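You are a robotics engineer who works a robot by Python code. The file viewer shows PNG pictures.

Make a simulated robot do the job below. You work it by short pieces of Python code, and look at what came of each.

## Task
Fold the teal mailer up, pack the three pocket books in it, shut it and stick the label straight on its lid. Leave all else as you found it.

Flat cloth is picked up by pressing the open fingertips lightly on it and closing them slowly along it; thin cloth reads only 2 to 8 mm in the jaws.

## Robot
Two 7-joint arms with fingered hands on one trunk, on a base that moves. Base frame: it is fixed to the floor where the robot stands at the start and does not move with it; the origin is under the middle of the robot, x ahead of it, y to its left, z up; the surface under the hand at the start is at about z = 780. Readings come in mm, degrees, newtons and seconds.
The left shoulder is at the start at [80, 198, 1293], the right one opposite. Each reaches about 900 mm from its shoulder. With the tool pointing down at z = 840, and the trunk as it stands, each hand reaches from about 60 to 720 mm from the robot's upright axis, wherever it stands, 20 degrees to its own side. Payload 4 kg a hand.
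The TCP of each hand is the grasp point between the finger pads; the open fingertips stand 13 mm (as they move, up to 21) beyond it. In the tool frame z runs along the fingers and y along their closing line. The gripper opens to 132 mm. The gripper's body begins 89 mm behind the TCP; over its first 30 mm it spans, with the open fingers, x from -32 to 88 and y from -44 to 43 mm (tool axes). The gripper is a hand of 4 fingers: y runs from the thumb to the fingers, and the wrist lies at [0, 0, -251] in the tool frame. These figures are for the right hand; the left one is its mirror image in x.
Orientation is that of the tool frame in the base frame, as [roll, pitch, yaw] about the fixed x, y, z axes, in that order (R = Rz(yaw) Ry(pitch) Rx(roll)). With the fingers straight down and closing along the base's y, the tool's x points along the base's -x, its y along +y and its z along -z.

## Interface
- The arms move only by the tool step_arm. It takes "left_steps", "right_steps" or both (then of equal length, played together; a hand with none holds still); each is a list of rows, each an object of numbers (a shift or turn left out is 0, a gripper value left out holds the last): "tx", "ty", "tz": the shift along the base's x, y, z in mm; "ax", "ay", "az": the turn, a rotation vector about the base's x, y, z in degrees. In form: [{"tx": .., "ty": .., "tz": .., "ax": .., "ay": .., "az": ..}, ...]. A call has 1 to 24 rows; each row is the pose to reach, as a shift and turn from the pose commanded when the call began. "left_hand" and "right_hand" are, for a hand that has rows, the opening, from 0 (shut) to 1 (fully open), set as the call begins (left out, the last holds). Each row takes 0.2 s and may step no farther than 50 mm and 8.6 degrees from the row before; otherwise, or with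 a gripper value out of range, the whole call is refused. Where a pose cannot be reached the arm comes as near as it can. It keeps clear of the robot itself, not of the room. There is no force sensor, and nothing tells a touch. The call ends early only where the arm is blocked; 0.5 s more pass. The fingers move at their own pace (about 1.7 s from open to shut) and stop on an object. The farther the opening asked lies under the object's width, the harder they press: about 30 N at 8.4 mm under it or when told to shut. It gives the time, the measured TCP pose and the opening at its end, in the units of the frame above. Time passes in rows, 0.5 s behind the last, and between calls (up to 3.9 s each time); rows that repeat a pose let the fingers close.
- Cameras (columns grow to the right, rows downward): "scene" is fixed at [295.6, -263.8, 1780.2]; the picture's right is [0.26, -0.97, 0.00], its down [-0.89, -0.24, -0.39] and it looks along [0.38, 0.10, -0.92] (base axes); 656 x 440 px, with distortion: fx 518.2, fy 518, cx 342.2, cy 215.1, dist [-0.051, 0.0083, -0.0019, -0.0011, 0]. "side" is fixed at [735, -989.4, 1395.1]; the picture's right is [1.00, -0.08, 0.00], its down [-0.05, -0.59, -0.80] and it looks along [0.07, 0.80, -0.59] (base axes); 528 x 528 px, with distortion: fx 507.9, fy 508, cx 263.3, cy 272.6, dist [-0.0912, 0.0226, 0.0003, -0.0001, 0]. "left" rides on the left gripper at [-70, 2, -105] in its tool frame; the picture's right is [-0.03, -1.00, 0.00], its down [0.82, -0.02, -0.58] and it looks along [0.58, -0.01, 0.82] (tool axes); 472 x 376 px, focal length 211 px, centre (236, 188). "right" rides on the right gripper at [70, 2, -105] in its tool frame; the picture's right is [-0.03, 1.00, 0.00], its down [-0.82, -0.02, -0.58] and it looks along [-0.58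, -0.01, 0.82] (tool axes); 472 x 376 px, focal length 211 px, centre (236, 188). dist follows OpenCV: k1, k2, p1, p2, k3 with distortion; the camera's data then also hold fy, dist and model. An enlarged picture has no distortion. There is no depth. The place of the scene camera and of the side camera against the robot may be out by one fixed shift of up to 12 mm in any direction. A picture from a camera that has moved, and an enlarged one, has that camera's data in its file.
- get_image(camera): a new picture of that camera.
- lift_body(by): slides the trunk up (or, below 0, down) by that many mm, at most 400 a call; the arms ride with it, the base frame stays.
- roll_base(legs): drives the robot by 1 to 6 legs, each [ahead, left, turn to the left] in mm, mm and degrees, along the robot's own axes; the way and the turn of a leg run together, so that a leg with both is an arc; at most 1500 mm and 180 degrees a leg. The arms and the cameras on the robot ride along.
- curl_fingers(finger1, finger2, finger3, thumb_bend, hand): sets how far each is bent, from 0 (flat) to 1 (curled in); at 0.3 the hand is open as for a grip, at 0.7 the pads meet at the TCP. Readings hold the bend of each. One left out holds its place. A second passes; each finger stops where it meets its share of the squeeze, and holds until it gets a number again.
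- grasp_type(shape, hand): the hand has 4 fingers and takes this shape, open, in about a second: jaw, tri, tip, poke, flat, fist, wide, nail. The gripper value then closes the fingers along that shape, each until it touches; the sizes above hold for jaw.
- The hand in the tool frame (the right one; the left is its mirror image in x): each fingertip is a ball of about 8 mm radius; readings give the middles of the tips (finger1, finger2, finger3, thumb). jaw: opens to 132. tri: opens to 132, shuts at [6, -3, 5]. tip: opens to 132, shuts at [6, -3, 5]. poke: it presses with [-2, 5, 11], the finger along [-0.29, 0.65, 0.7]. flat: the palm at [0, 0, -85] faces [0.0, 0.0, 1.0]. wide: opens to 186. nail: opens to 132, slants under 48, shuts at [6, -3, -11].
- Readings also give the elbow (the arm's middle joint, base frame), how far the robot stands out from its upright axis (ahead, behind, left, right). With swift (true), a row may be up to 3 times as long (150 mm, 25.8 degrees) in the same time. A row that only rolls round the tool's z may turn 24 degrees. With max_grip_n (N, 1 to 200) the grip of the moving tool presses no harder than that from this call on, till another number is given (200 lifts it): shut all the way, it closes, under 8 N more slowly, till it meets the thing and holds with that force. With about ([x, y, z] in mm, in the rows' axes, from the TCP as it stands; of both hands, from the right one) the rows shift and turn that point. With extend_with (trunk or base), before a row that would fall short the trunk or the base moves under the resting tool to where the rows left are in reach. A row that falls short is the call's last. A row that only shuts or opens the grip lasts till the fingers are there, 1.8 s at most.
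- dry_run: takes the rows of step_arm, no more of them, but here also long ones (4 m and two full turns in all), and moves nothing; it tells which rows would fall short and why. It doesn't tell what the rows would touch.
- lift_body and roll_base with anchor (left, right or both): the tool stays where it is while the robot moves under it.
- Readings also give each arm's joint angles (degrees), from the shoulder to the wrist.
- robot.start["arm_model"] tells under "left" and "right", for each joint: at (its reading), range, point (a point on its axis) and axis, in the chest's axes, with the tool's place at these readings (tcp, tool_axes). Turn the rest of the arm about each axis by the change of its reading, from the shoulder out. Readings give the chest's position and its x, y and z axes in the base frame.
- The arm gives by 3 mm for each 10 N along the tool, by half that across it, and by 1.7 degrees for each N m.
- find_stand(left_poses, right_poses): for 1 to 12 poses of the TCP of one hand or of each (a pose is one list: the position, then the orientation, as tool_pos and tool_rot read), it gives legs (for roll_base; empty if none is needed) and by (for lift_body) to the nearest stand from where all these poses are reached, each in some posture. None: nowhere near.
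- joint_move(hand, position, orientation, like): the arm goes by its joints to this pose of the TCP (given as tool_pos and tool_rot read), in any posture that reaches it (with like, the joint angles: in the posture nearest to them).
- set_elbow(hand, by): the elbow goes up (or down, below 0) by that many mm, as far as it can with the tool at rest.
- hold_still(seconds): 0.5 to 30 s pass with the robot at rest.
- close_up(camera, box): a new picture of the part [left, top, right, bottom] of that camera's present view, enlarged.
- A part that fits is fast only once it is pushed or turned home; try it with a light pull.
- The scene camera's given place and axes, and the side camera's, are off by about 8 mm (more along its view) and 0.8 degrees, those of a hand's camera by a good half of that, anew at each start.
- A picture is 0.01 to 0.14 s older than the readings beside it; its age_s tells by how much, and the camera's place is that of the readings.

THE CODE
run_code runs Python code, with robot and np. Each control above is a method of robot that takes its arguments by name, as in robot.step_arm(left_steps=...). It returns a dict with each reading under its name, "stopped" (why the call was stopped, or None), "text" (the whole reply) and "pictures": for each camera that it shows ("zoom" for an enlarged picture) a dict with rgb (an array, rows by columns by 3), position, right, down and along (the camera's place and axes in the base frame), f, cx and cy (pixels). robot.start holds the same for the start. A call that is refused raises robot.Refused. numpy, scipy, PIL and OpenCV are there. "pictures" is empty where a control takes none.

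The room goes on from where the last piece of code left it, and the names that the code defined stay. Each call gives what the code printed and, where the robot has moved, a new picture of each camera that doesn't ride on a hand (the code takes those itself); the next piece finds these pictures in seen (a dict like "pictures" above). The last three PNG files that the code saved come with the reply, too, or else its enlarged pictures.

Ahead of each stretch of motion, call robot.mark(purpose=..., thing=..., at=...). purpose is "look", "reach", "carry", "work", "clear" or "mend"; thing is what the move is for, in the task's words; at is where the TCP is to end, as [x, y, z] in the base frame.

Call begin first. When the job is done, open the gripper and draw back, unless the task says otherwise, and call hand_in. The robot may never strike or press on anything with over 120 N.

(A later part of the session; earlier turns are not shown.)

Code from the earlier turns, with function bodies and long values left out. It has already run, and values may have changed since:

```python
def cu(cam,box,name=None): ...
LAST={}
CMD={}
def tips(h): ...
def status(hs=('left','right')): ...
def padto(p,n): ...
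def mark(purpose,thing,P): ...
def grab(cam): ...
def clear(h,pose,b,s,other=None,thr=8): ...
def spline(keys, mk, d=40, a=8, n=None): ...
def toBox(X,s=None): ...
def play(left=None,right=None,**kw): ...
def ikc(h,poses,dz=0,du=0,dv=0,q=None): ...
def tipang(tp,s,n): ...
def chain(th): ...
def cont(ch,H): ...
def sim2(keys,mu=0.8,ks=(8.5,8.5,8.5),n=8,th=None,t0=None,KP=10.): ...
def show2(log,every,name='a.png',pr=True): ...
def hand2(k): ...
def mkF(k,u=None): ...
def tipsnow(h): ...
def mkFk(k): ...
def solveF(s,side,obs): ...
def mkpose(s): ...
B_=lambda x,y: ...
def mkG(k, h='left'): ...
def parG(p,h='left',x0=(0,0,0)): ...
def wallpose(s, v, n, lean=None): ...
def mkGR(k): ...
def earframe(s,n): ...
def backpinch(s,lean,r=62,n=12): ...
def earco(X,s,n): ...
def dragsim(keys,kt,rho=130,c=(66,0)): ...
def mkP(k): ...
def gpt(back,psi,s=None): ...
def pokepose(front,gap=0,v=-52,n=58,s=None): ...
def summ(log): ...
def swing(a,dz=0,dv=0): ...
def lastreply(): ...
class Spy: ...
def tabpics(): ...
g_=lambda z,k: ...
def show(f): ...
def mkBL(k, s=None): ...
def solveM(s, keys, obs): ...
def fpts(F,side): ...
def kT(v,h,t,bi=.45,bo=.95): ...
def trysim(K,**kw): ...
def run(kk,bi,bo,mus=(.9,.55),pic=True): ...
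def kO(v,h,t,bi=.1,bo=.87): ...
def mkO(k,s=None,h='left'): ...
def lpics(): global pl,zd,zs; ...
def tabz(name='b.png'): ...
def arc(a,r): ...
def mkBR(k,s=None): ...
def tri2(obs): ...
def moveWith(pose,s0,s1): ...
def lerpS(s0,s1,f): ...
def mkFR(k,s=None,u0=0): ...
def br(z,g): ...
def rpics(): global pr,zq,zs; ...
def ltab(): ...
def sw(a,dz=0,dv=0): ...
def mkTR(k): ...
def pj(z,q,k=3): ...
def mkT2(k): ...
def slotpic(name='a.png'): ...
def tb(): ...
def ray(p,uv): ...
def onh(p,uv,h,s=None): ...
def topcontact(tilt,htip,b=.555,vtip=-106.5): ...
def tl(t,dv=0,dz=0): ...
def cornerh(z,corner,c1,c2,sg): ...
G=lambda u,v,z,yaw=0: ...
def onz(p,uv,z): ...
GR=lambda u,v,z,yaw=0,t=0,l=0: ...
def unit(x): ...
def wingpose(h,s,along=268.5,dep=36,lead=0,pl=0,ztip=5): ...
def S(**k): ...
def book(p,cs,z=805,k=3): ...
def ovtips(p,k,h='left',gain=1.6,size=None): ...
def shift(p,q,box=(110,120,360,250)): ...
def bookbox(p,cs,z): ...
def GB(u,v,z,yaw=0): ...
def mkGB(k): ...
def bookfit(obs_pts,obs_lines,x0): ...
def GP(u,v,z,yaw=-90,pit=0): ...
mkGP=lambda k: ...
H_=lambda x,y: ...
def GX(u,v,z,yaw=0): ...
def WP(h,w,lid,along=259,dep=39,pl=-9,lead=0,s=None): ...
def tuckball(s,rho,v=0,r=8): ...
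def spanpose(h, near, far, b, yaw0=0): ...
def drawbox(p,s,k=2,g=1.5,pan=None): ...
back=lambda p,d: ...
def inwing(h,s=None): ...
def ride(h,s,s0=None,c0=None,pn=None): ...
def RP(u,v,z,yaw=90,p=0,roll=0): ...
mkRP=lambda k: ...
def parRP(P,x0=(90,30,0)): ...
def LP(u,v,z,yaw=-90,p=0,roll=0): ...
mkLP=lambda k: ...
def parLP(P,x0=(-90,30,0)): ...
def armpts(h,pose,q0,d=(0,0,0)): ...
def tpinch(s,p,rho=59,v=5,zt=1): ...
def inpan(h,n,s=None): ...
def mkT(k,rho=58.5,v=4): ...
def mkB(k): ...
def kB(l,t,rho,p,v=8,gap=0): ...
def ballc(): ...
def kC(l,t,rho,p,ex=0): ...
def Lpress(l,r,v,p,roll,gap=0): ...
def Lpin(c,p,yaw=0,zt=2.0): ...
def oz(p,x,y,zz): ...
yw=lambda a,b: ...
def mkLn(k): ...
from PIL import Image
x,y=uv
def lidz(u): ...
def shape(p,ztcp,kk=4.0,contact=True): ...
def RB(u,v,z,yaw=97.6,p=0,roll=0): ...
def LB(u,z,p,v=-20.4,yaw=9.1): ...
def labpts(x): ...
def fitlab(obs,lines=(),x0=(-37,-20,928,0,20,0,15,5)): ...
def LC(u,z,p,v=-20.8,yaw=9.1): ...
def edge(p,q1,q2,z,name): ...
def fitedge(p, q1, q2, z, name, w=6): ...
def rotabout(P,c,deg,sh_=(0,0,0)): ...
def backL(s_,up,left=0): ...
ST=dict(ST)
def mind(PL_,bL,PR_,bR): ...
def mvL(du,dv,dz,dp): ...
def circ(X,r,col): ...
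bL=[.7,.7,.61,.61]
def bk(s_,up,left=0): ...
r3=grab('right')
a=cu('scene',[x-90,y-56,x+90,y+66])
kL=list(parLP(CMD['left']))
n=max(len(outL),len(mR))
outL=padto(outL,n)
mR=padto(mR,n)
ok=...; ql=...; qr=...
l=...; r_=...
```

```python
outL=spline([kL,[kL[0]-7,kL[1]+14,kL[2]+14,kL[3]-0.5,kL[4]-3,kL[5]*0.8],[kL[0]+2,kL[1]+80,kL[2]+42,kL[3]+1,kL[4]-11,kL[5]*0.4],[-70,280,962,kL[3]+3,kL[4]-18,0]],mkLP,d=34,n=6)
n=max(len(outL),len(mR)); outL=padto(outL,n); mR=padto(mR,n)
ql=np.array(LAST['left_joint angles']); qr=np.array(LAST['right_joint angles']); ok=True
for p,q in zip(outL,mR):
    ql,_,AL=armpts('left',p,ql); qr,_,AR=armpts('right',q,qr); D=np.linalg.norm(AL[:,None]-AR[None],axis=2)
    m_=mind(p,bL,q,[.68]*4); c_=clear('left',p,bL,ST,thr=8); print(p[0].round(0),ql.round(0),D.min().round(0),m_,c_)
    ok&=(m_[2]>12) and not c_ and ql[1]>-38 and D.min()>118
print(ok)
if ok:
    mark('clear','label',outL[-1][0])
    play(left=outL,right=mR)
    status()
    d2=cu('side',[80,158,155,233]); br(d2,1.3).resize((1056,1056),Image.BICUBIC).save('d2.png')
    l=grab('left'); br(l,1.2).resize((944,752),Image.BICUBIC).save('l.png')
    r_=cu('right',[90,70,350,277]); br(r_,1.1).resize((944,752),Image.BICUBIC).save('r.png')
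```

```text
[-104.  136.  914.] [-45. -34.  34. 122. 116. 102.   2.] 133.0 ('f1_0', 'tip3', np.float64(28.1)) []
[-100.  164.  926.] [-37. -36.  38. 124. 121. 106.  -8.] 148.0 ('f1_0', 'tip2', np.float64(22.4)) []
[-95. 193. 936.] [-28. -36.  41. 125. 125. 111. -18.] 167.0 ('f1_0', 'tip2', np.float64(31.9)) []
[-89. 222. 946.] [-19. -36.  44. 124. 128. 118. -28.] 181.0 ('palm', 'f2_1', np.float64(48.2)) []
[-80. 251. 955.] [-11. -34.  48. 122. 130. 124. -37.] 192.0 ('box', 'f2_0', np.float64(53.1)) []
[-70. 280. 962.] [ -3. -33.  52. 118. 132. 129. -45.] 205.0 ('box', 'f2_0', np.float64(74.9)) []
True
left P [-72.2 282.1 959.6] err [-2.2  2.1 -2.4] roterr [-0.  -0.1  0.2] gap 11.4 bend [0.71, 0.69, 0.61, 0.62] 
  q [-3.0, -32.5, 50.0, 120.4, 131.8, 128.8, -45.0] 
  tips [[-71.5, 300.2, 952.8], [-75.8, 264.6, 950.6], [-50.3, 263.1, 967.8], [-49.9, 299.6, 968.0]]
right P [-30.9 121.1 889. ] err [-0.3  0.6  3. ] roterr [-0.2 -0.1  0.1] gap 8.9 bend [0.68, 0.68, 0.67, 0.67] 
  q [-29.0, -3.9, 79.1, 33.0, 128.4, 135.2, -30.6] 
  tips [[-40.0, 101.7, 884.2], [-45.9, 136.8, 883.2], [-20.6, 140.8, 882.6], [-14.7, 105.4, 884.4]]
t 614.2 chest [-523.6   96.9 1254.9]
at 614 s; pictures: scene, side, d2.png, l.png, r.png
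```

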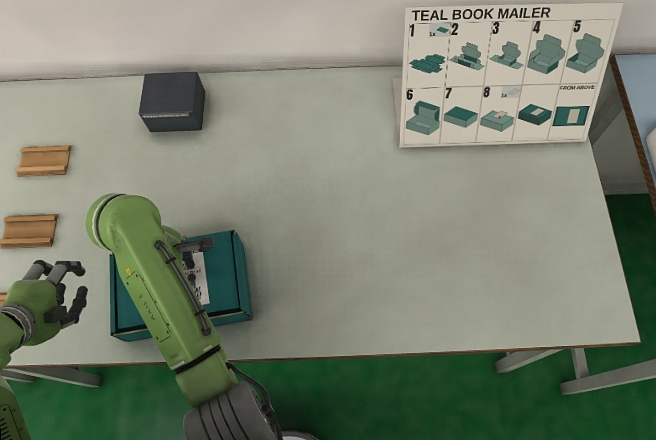

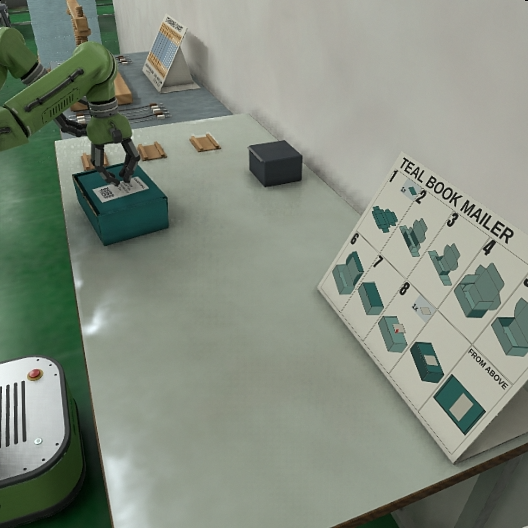

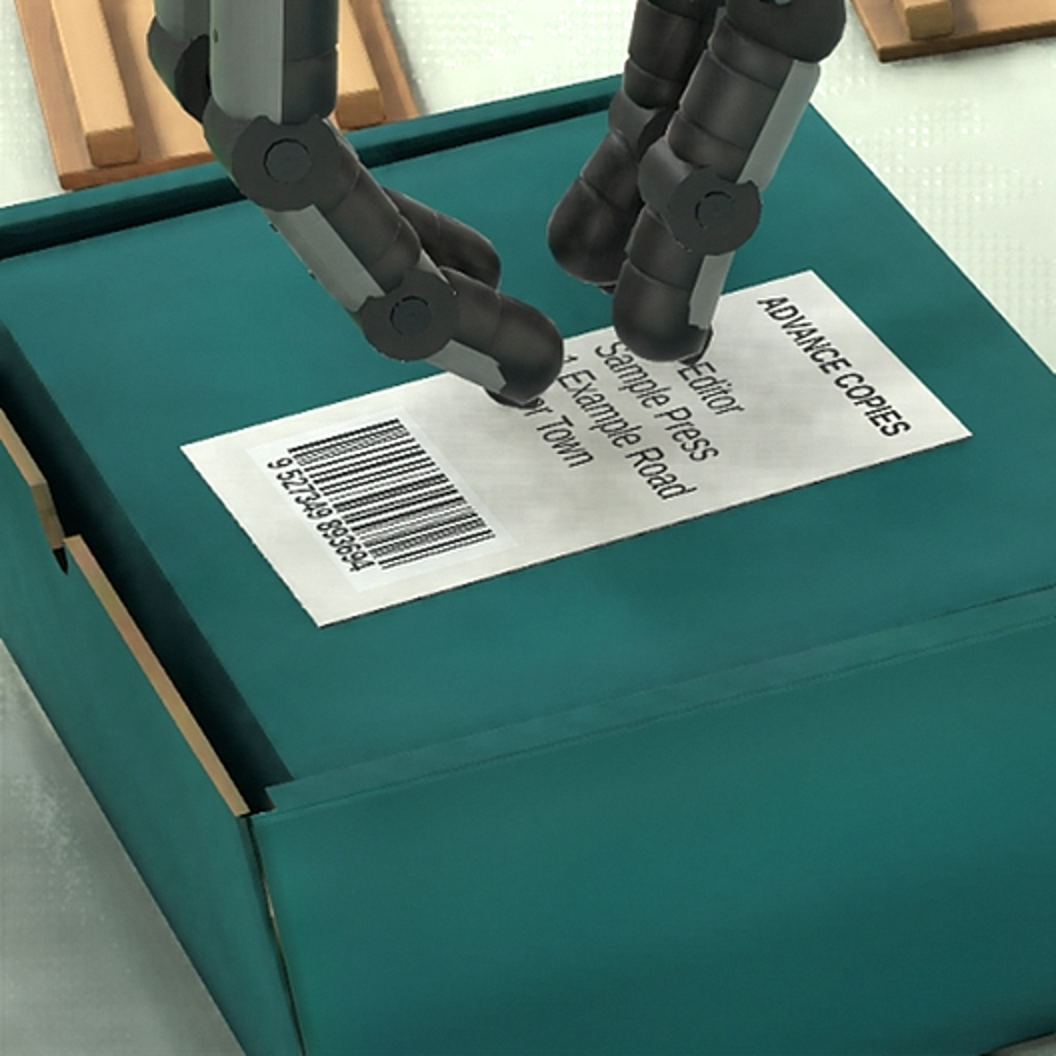

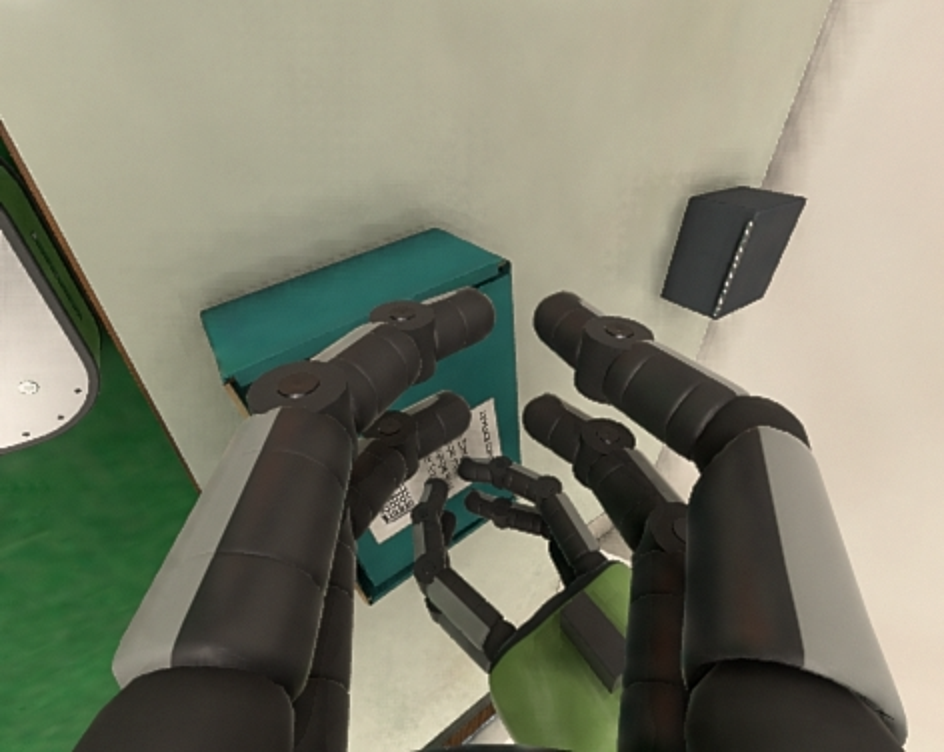

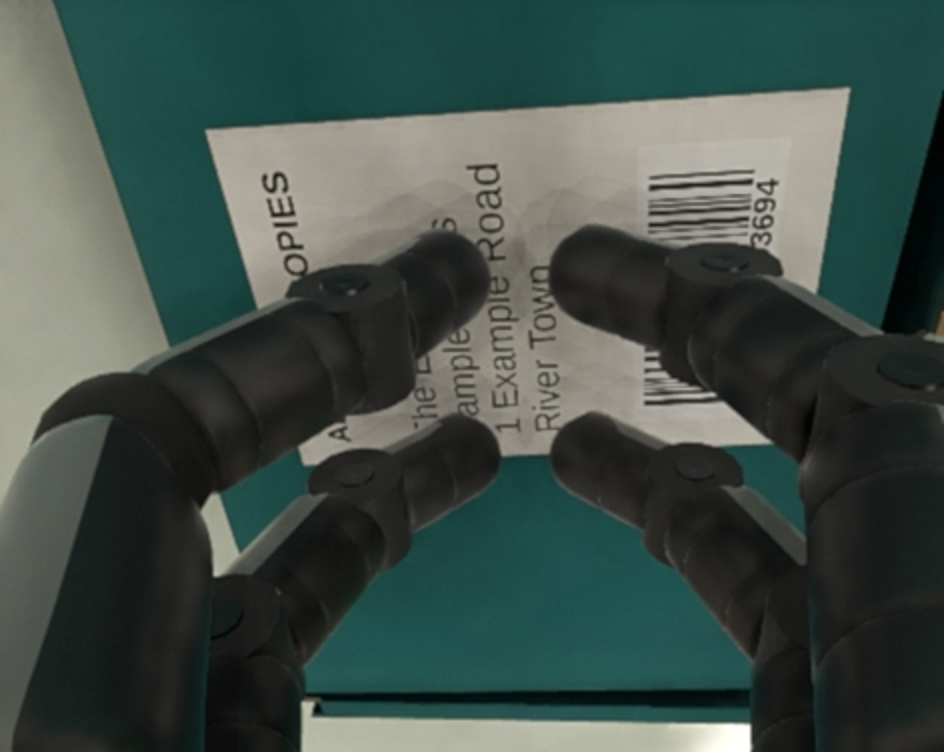

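```python
def onlid(p,q):
    z=856.5
    for _ in range(4):
        X=oz(p,*q,z); z=lidz(toBox(X)[0])+0.3
    return toBox(X)
pts={k:onlid(d2,q) for k,q in dict(FL=(810,270),FR=(971,435),NL=(180,446),NR=(319,626)).items()}
for k in pts: print(k,pts[k].round(1))
for p,q in(('NL','FL'),('NR','FR')): e=pts[q]-pts[p]; print(np.degrees(np.arctan2(e[1],e[0])).round(2),np.linalg.norm(e).round(1))
for p,q in(('NR','NL'),('FR','FL')): e=pts[q]-pts[p]; print(np.degrees(np.arctan2(-e[0],e[1])).round(2),np.linalg.norm(e).round(1))
fitedge(r_,(53,0),(168,345),859,'lid back'); fitedge(r_,(205,130),(257,308),858.5,'far'); fitedge(r_,(850,87),(820,292),854.8,'near'); fitedge(r_,(942,90),(886,328),854,'lid front')
A=onlid(r_,(205,130)); Bq=onlid(r_,(850,87)); e=A-Bq; print(A.round(1),Bq.round(1),np.degrees(np.arctan2(e[1],e[0])))
```

```text
FL [58.  20.7 75.6]
FR [ 60.6 -55.6  75.7]
NL [-56.1  16.8  71.8]
NR [-53.4 -59.5  71.9]
1.92 114.2
1.96 114.2
1.97 76.4
1.95 76.3
lid back dir 98.48 mid [ 81.  -46.3  76. ] rms 0.02
far dir 100.59 mid [ 60.8 -37.7  75.5] rms 0.03
near dir 100.7 mid [-54.  -40.4  71.8] rms 0.05
lid front dir 98.65 mid [-69.8 -36.   71. ] rms 0.04
[ 61.1 -54.4  75.7] [-53.3 -58.6  71.9] 2.100980571342494
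at 614 s; pictures: none, as the robot has not moved
```

```python
pr=[RB(2.6,-20.3,878,98.6,2),RB(2.5,-20,871,98.6,2),RB(2.5,-20,862.5,98.6,2)]
mark('work','label',pr[-1][0])
play(right=pr)
status(['right']); print([toBox(t).round(1) for t in np.array(tips('right'))])
d2=cu('side',[70,158,175,263]); br(d2,1.3).resize((1056,1056),Image.BICUBIC).save('d2.png')
```

```text
right P [-32.1 122.6 869.5] err [-0.9  1.2  7. ] roterr [ 0.3 -0.4 -0. ] gap 9.4 bend [0.68, 0.68, 0.68, 0.67] 
  q [-29.0, -4.5, 75.8, 35.4, 130.9, 131.8, -28.1] 
  tips [[-41.3, 103.2, 864.5], [-47.0, 138.4, 863.7], [-23.3, 142.6, 865.8], [-17.0, 106.6, 864.9]]
t 615.3 chest [-524.6   96.8 1255.5]
[array([-10.1, -36.4,  81.5]), array([-10.6,  -0.8,  80.7]), array([13.6, -0.3, 82.8]), array([ 14.4, -36.8,  81.9])]
at 615 s; pictures: scene, side, d2.png
```

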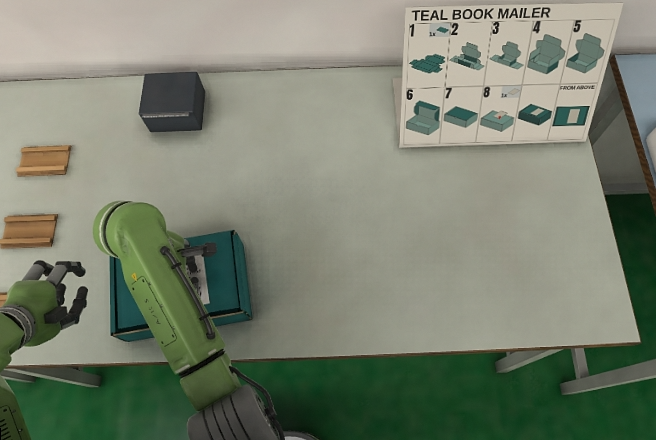

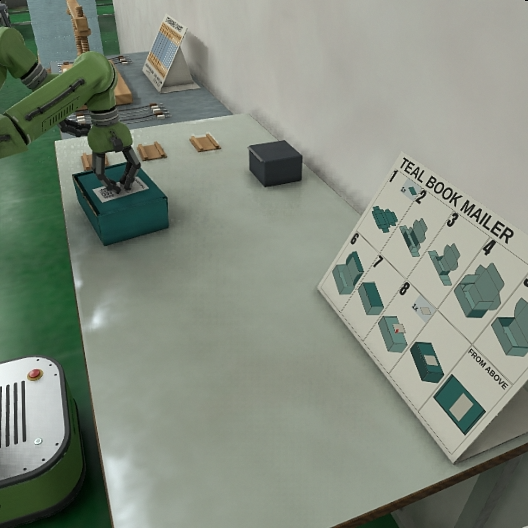

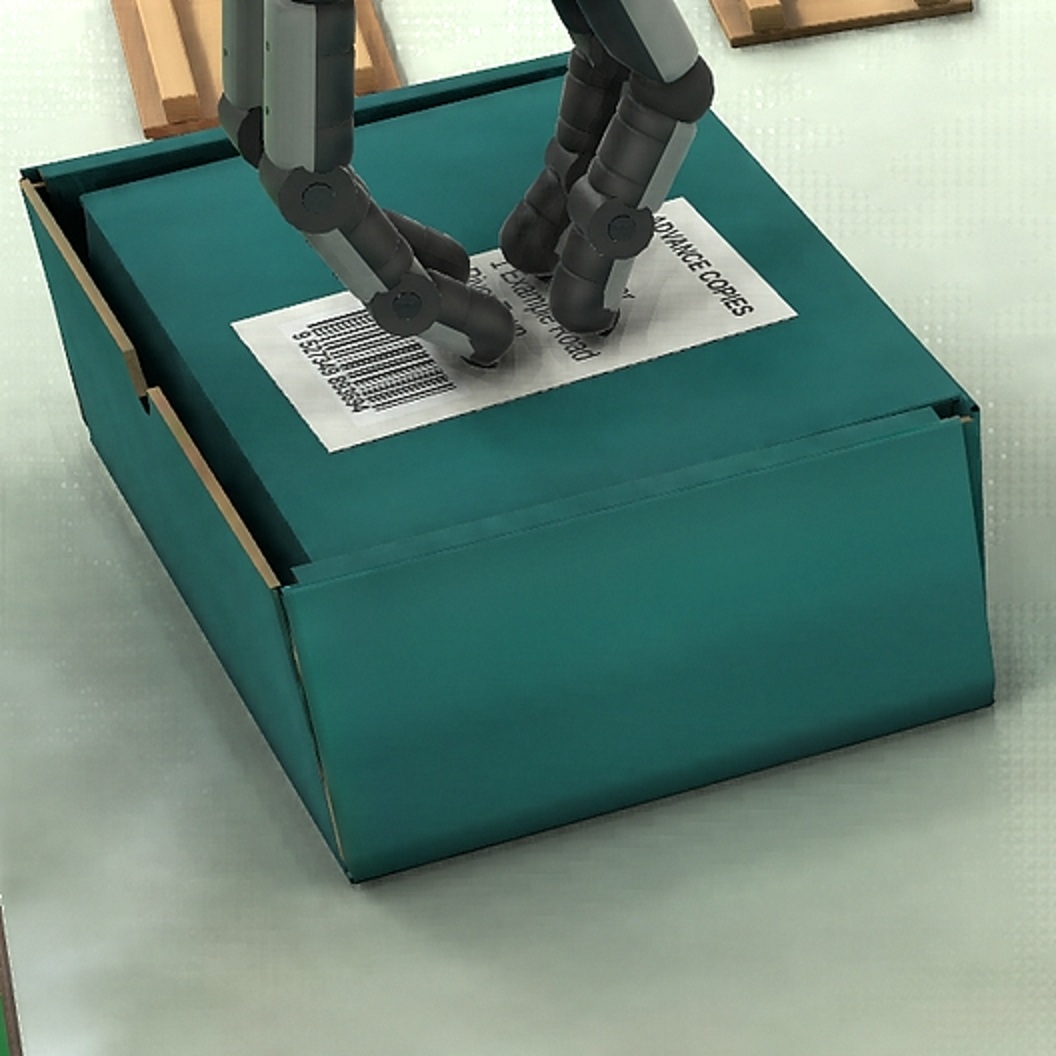

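```python
pr=[RB(2,-20,872,98.6,2),RB(-3,-20,880,98.6,2),RB(-17,-20.4,883,98.6,2),RB(-31,-20.8,880,98.6,2),RB(-36.3,-21,873,98.6,2),RB(-36.8,-21,867,98.6,2),RB(-36.8,-21,861,98.6,2)]
kL=list(parLP(CMD['left']))
restL=spline([kL,[kL[0]+12,kL[1]+50,kL[2]+12,kL[3]+2,kL[4]-5,0]],mkLP,d=20,n=4)
ql=np.array(LAST['left_joint angles']); qr=np.array(LAST['right_joint angles'])
for p,q in zip(padto(restL,len(pr)),pr):
    ql,_,AL=armpts('left',p,ql); qr,_,AR=armpts('right',q,qr); D=np.linalg.norm(AL[:,None]-AR[None],axis=2)
    print(ql.round(0),qr.round(0),D.min().round(0),mind(p,[.35]*4,q,[.68]*4),clear('left',p,[.35]*4,ST,thr=30))
mark('work','label',pr[-1][0])
play(left=restL,right=pr,left_hand=0.6)
status(); print([toBox(t).round(1) for t in np.array(tips('right'))])
d2=cu('side',[70,158,175,263]); br(d2,1.3).resize((1056,1056),Image.BICUBIC).save('d2.png')
```

```text
[ -0. -33.  55. 115. 132. 130. -48.] [-29.  -3.  74.  37. 129. 134. -30.] 212.0 ('box', 'f2_1', np.float64(88.3)) []
[  3. -34.  59. 111. 133. 132. -50.] [-29.  -5.  76.  38. 128. 136. -31.] 218.0 ('box', 'f2_0', np.float64(101.6)) []
[  5. -34.  64. 107. 133. 134. -53.] [-30.  -8.  77.  41. 126. 139. -32.] 222.0 ('wrist', 'box', np.float64(109.9)) []
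[  8. -35.  68. 103. 134. 135. -55.] [-30. -12.  78.  44. 125. 140. -33.] 227.0 ('wrist', 'box', np.float64(115.1)) []
[  8. -35.  68. 103. 134. 135. -55.] [-31. -13.  78.  46. 125. 139. -32.] 227.0 ('wrist', 'box', np.float64(113.4)) []
[  8. -35.  68. 103. 134. 135. -55.] [-31. -14.  77.  46. 126. 138. -31.] 227.0 ('wrist', 'box', np.float64(112.5)) []
[  8. -35.  68. 103. 134. 135. -55.] [-31. -14.  76.  47. 127. 137. -30.] 227.0 ('wrist', 'box', np.float64(111.8)) []
left P [-59.8 331.3 972.2] err [-1.8  1.3 -1.8] roterr [-0.4 -0.   0.2] gap 110.0 bend [0.36, 0.36, 0.37, 0.37] 
  q [8.4, -29.6, 60.3, 108.4, 130.1, 140.5, -58.8] 
  tips [[-112.6, 347.5, 935.9], [-111.0, 312.8, 936.5], [-2.4, 314.7, 1000.5], [-2.2, 350.9, 999.7]]
right P [-71.  115.4 869.2] err [-1.1  0.9  8.2] roterr [ 0.1 -0.2 -0.2] gap 8.1 bend [0.67, 0.68, 0.67, 0.68] 
  q [-30.9, -15.9, 82.3, 41.6, 128.7, 134.7, -28.2] 
  tips [[-80.2, 96.1, 864.3], [-85.9, 131.2, 863.5], [-62.1, 135.3, 865.4], [-55.9, 99.3, 864.5]]
t 617.6 chest [-524.9   97.  1255.3]
[array([-49.7, -37.7,  81.3]), array([-50.1,  -2.1,  80.5]), array([-25.9,  -1.6,  82.4]), array([-25.2, -38.1,  81.5])]
at 618 s; pictures: scene, side, d2.png
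```

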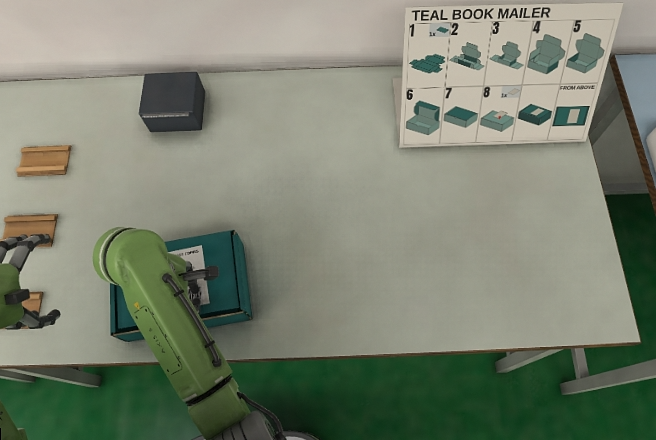

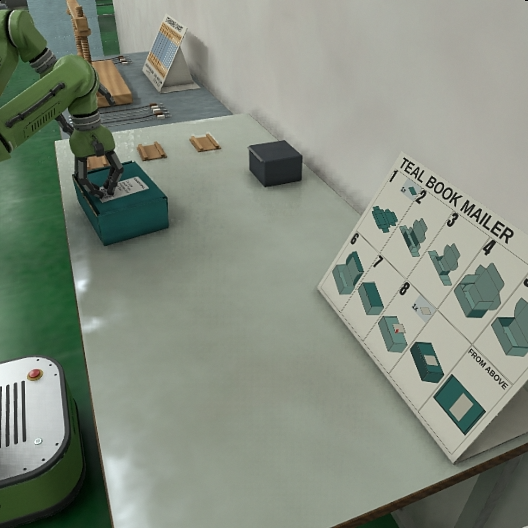

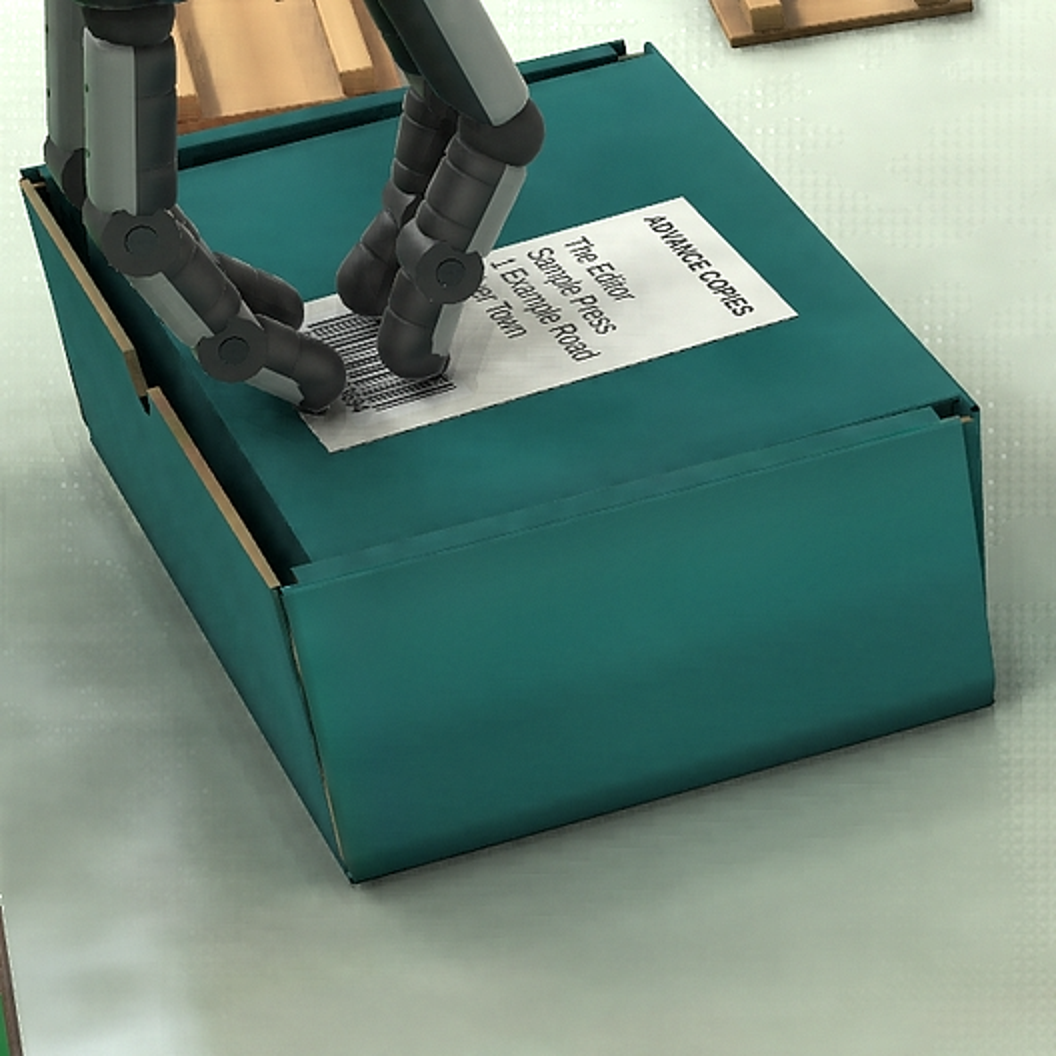

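```python
c8=cu('scene',[470,82,545,140]); br(c8,1.25).resize((1312,888),Image.BICUBIC).save('c8.png')
d5=cu('side',[80,158,155,233]); br(d5,1.3).resize((1056,1056),Image.BICUBIC).save('d5.png')
r_=cu('right',[60,70,320,277]); br(r_,1.1).resize((944,752),Image.BICUBIC).save('r.png')
```

```text
at 618 s; pictures: c8.png, d5.png, r.png
```

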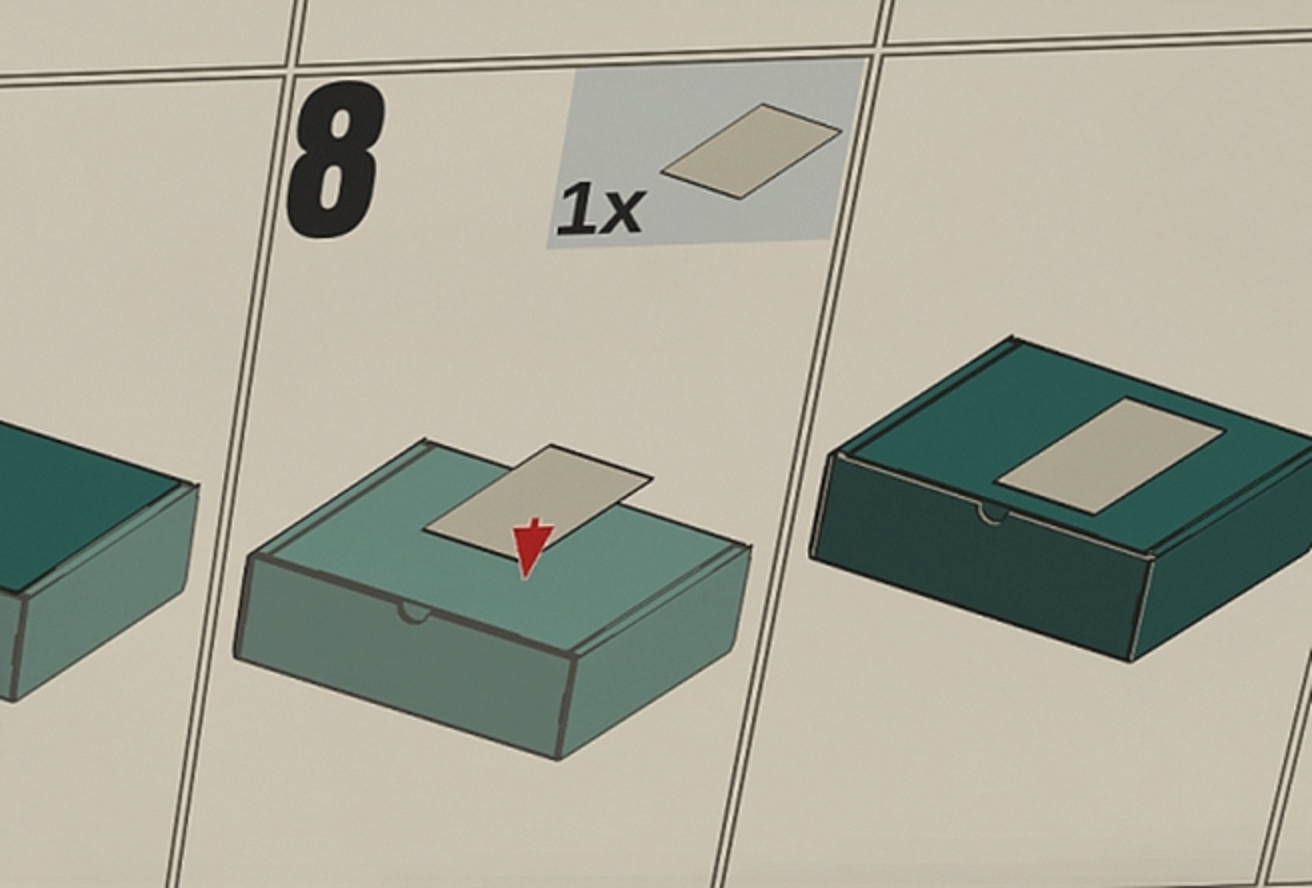

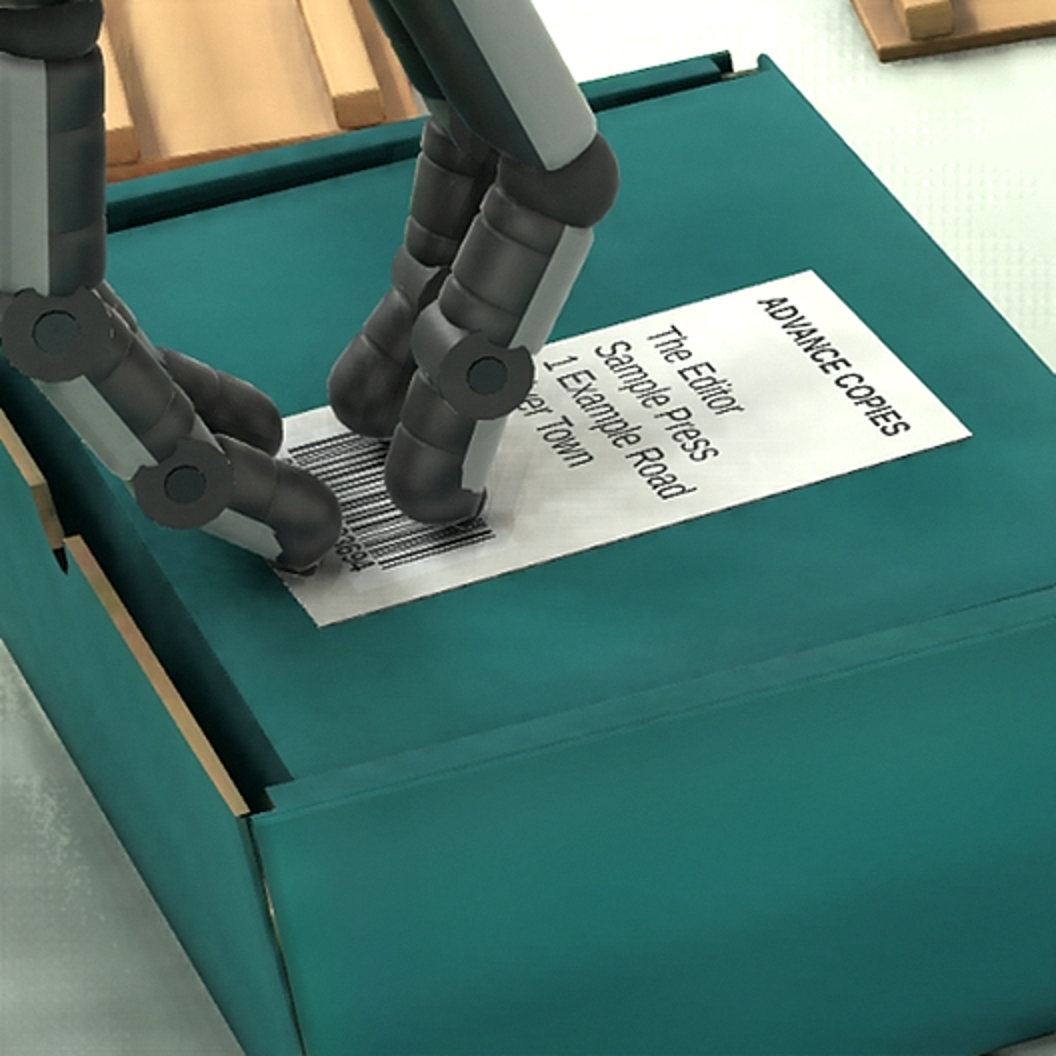

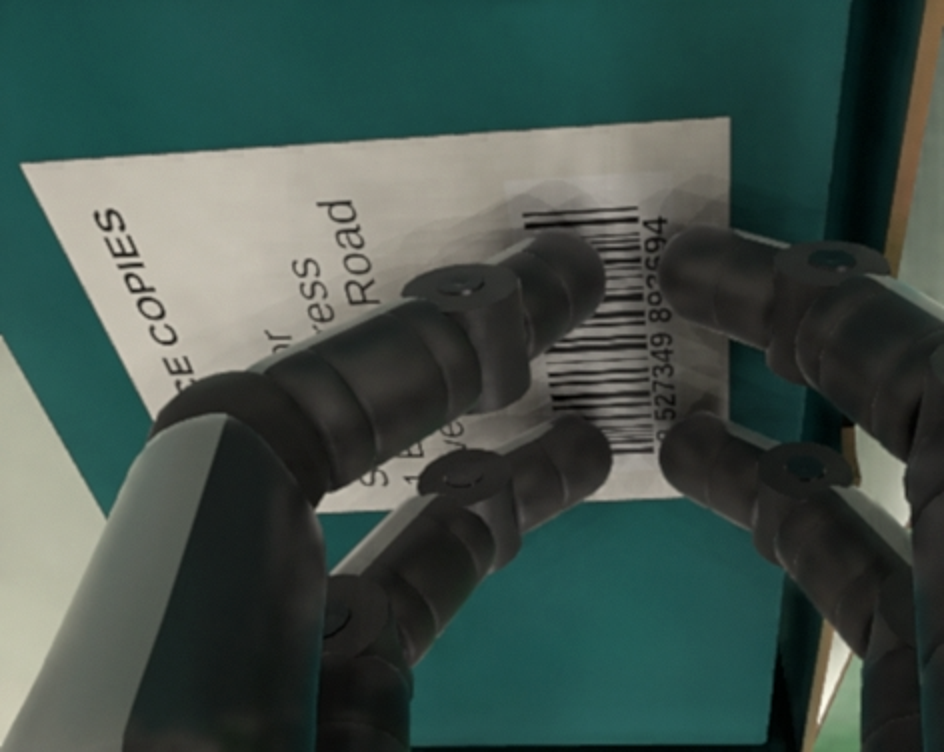

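```python
def RBp(u,v,z): return RB(u,v,z,98.6,2)
pr=[RBp(-36.6,-22,871),RBp(-36,-28,877),RBp(-35.2,-35.5,874),RBp(-35,-36.7,867),RBp(-35,-36.7,861),RBp(-35,-36.7,861),
    RBp(-34,-36.6,872),RBp(-17,-36,879),RBp(0.5,-35.5,875),RBp(2.8,-35.4,868),RBp(2.8,-35.4,862),RBp(2.8,-35.4,862),
    RBp(4,-35.3,873),RBp(21,-34.8,880),RBp(38,-34.2,877),RBp(40.5,-34.1,870),RBp(40.5,-34.1,863.5)]
mark('work','label',pr[-1][0])
play(right=pr)
status(['right']); print([toBox(t).round(1) for t in np.array(tips('right'))])
d5=cu('side',[80,158,155,233]); br(d5,1.3).resize((1056,1056),Image.BICUBIC).save('d5.png')
d2=cu('side',[70,158,175,263]); br(d2,1.3).resize((1056,1056),Image.BICUBIC).save('d2.png')
```

```text
right P [  7.6 114.9 870.9] err [-0.9  1.8  7.4] roterr [ 0.2 -0.3 -0.1] gap 8.5 bend [0.68, 0.68, 0.67, 0.68] 
  q [-26.0, 5.8, 67.8, 31.9, 132.3, 129.9, -29.9] 
  tips [[-1.6, 95.6, 865.9], [-7.3, 130.7, 865.2], [16.5, 134.9, 867.1], [22.7, 98.9, 866.2]]
t 621.5 chest [-524.6   96.9 1255.5]
[array([ 27.9, -50. ,  82.9]), array([ 27.5, -14.4,  82.2]), array([ 51.7, -13.8,  84.1]), array([ 52.5, -50.3,  83.2])]
at 621 s; pictures: scene, side, d5.png, d2.png
```

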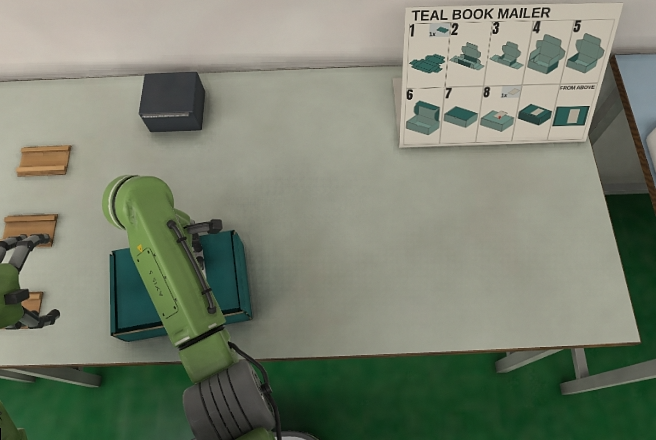

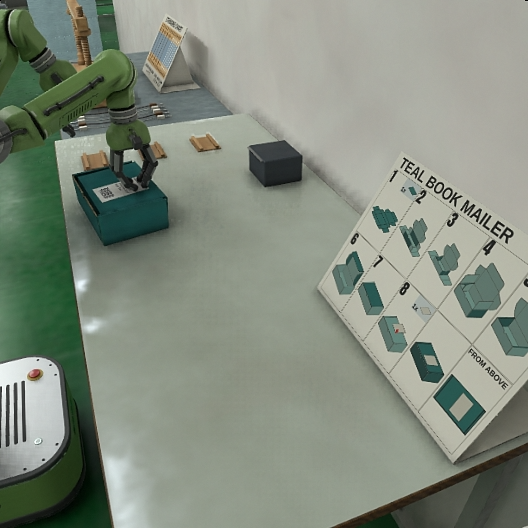

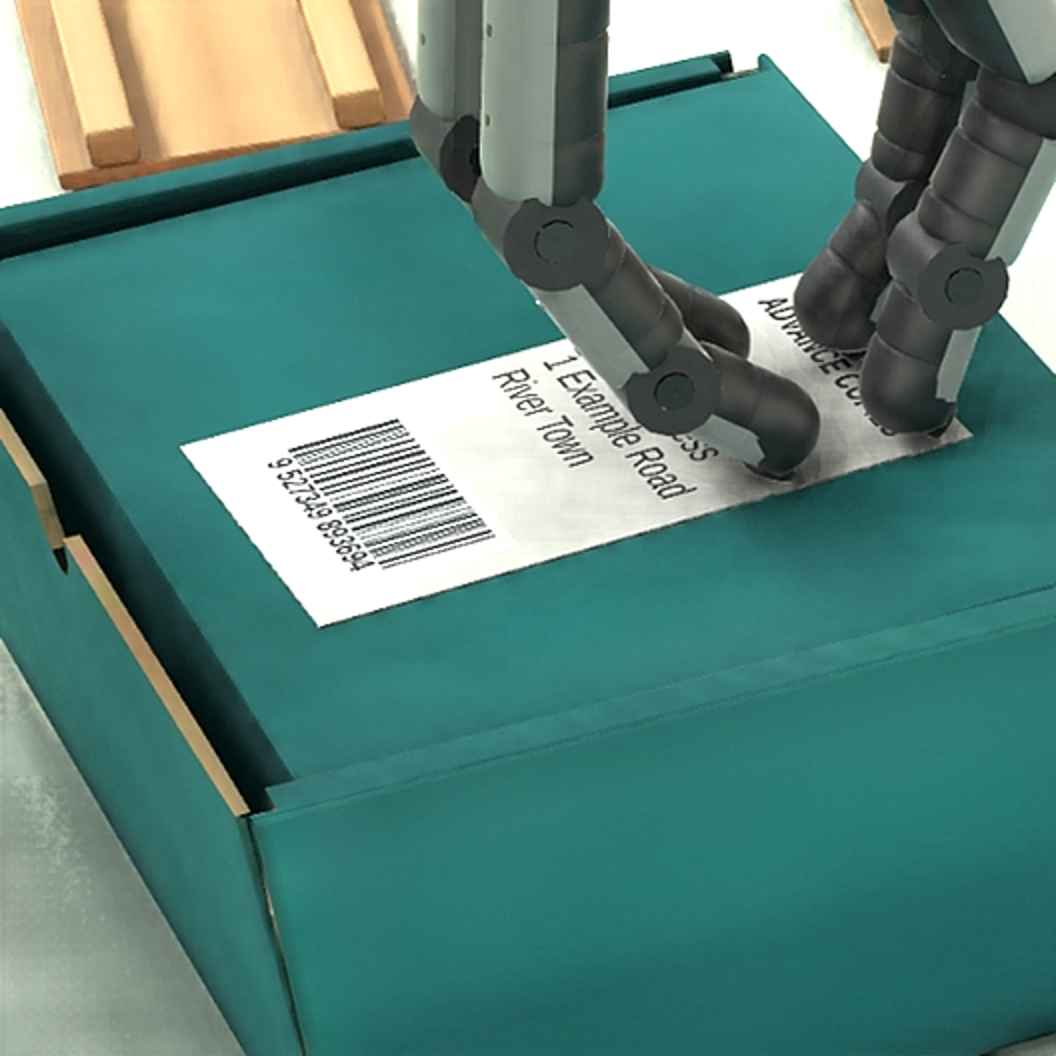

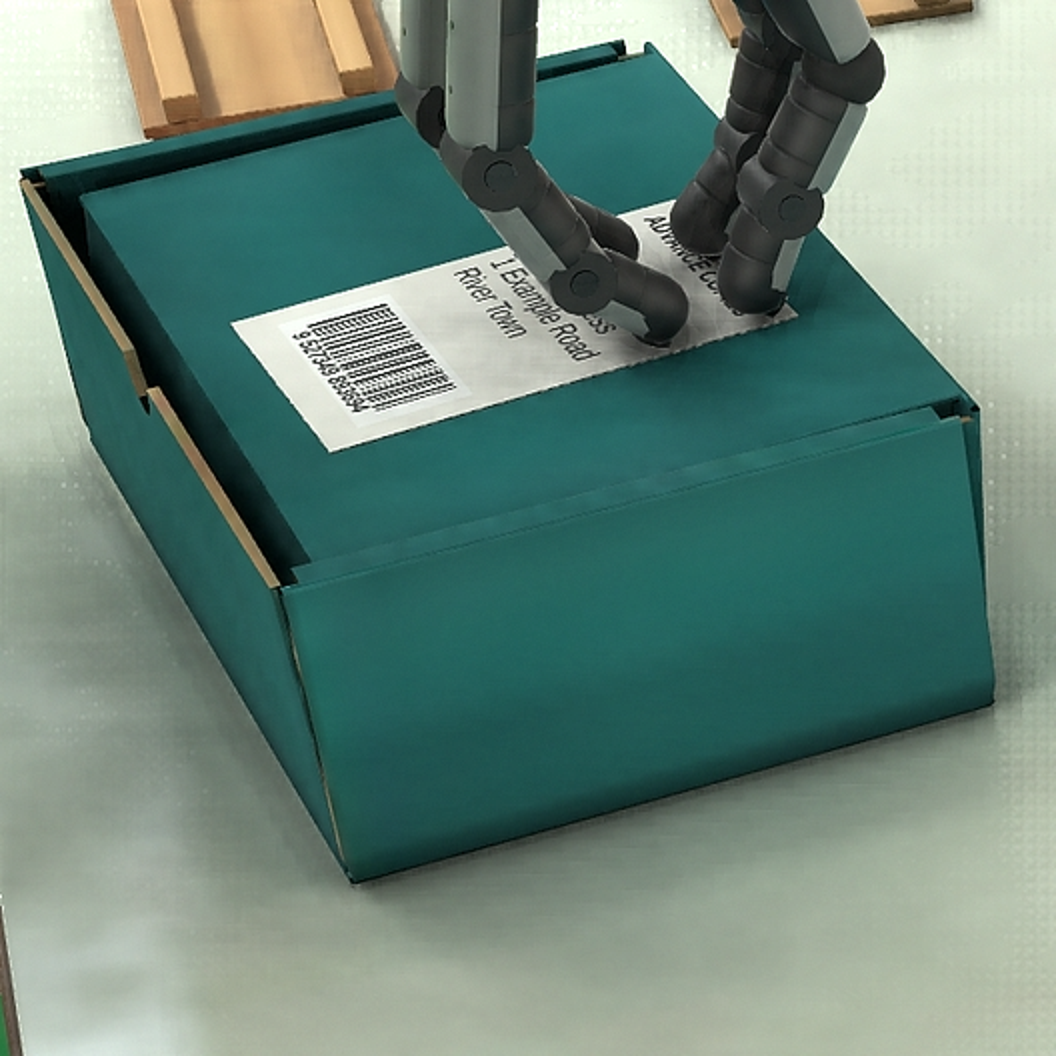

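```python
d5_0=d5; d2_0=d2
pr=[RBp(38,-34.1,863.5),RBp(35.3,-34.1,863.5)]
mark('work','label',pr[-1][0])
play(right=pr)
status(['right']); print([toBox(t).round(1) for t in np.array(tips('right'))])
d5=cu('side',[80,158,155,233]); br(d5,1.3).resize((1056,1056),Image.BICUBIC).save('d5.png')
d2=cu('side',[70,158,175,263]); br(d2,1.3).resize((1056,1056),Image.BICUBIC).save('d2.png')
import cv2
def shift(p0,p1,c,w=22):
    g0=p0['rgb'].astype('float32').mean(2); g1=p1['rgb'].astype('float32').mean(2); x_,y_=int(c[0]/2),int(c[1]/2)
    T_=g0[max(y_-w,0):y_+w,max(x_-w,0):x_+w]; x0=max(x_-w-20,0); y0=max(y_-w-20,0); S_=g1[y0:y_+w+20,x0:x_+w+20]
    k=4; m=cv2.matchTemplate(cv2.resize(S_,None,fx=k,fy=k),cv2.resize(T_,None,fx=k,fy=k),cv2.TM_CCOEFF_NORMED); _,v,_,loc=cv2.minMaxLoc(m)
    return (np.array(loc)/k+[x0-max(x_-w,0),y0-max(y_-w,0)])*2,round(v,2)
for n,c in dict(labelNL=(232,323),labelNR=(329,450),lidFL=(84,196),lidBL=(650,46),wallFR=(280,588),baseFR=(352,882),baseBR=(993,703),notch=(140,385)).items(): print(n,shift(d2_0,d2,c,10))
```

```text
right P [  5.1 113.4 871.4] err [1.8 1.  7.9] roterr [ 0.5 -0.5 -0.1] gap 9.1 bend [0.68, 0.69, 0.67, 0.67] 
  q [-26.1, 4.4, 68.8, 32.8, 132.1, 130.1, -29.8] 
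  tips [[-4.0, 94.0, 866.3], [-7.9, 130.0, 866.5], [15.9, 133.3, 866.7], [20.2, 97.4, 866.7]]
t 622.4 chest [-523.2   97.3 1255. ]
[array([ 25.3, -51.1,  83.3]), array([ 26.9, -15. ,  83.5]), array([ 50.9, -15.3,  83.7]), array([ 49.8, -51.5,  83.7])]
labelNL (array([0., 0.]), 1.0)
labelNR (array([0., 0.]), 1.0)
lidFL (array([0., 0.]), 1.0)
lidBL (array([0., 0.]), 1.0)
wallFR (array([0., 0.]), 1.0)
baseFR (array([0., 0.]), 1.0)
baseBR (array([0., 0.]), 1.0)
notch (array([0., 0.]), 1.0)
at 622 s; pictures: scene, side, d5.png, d2.png
```

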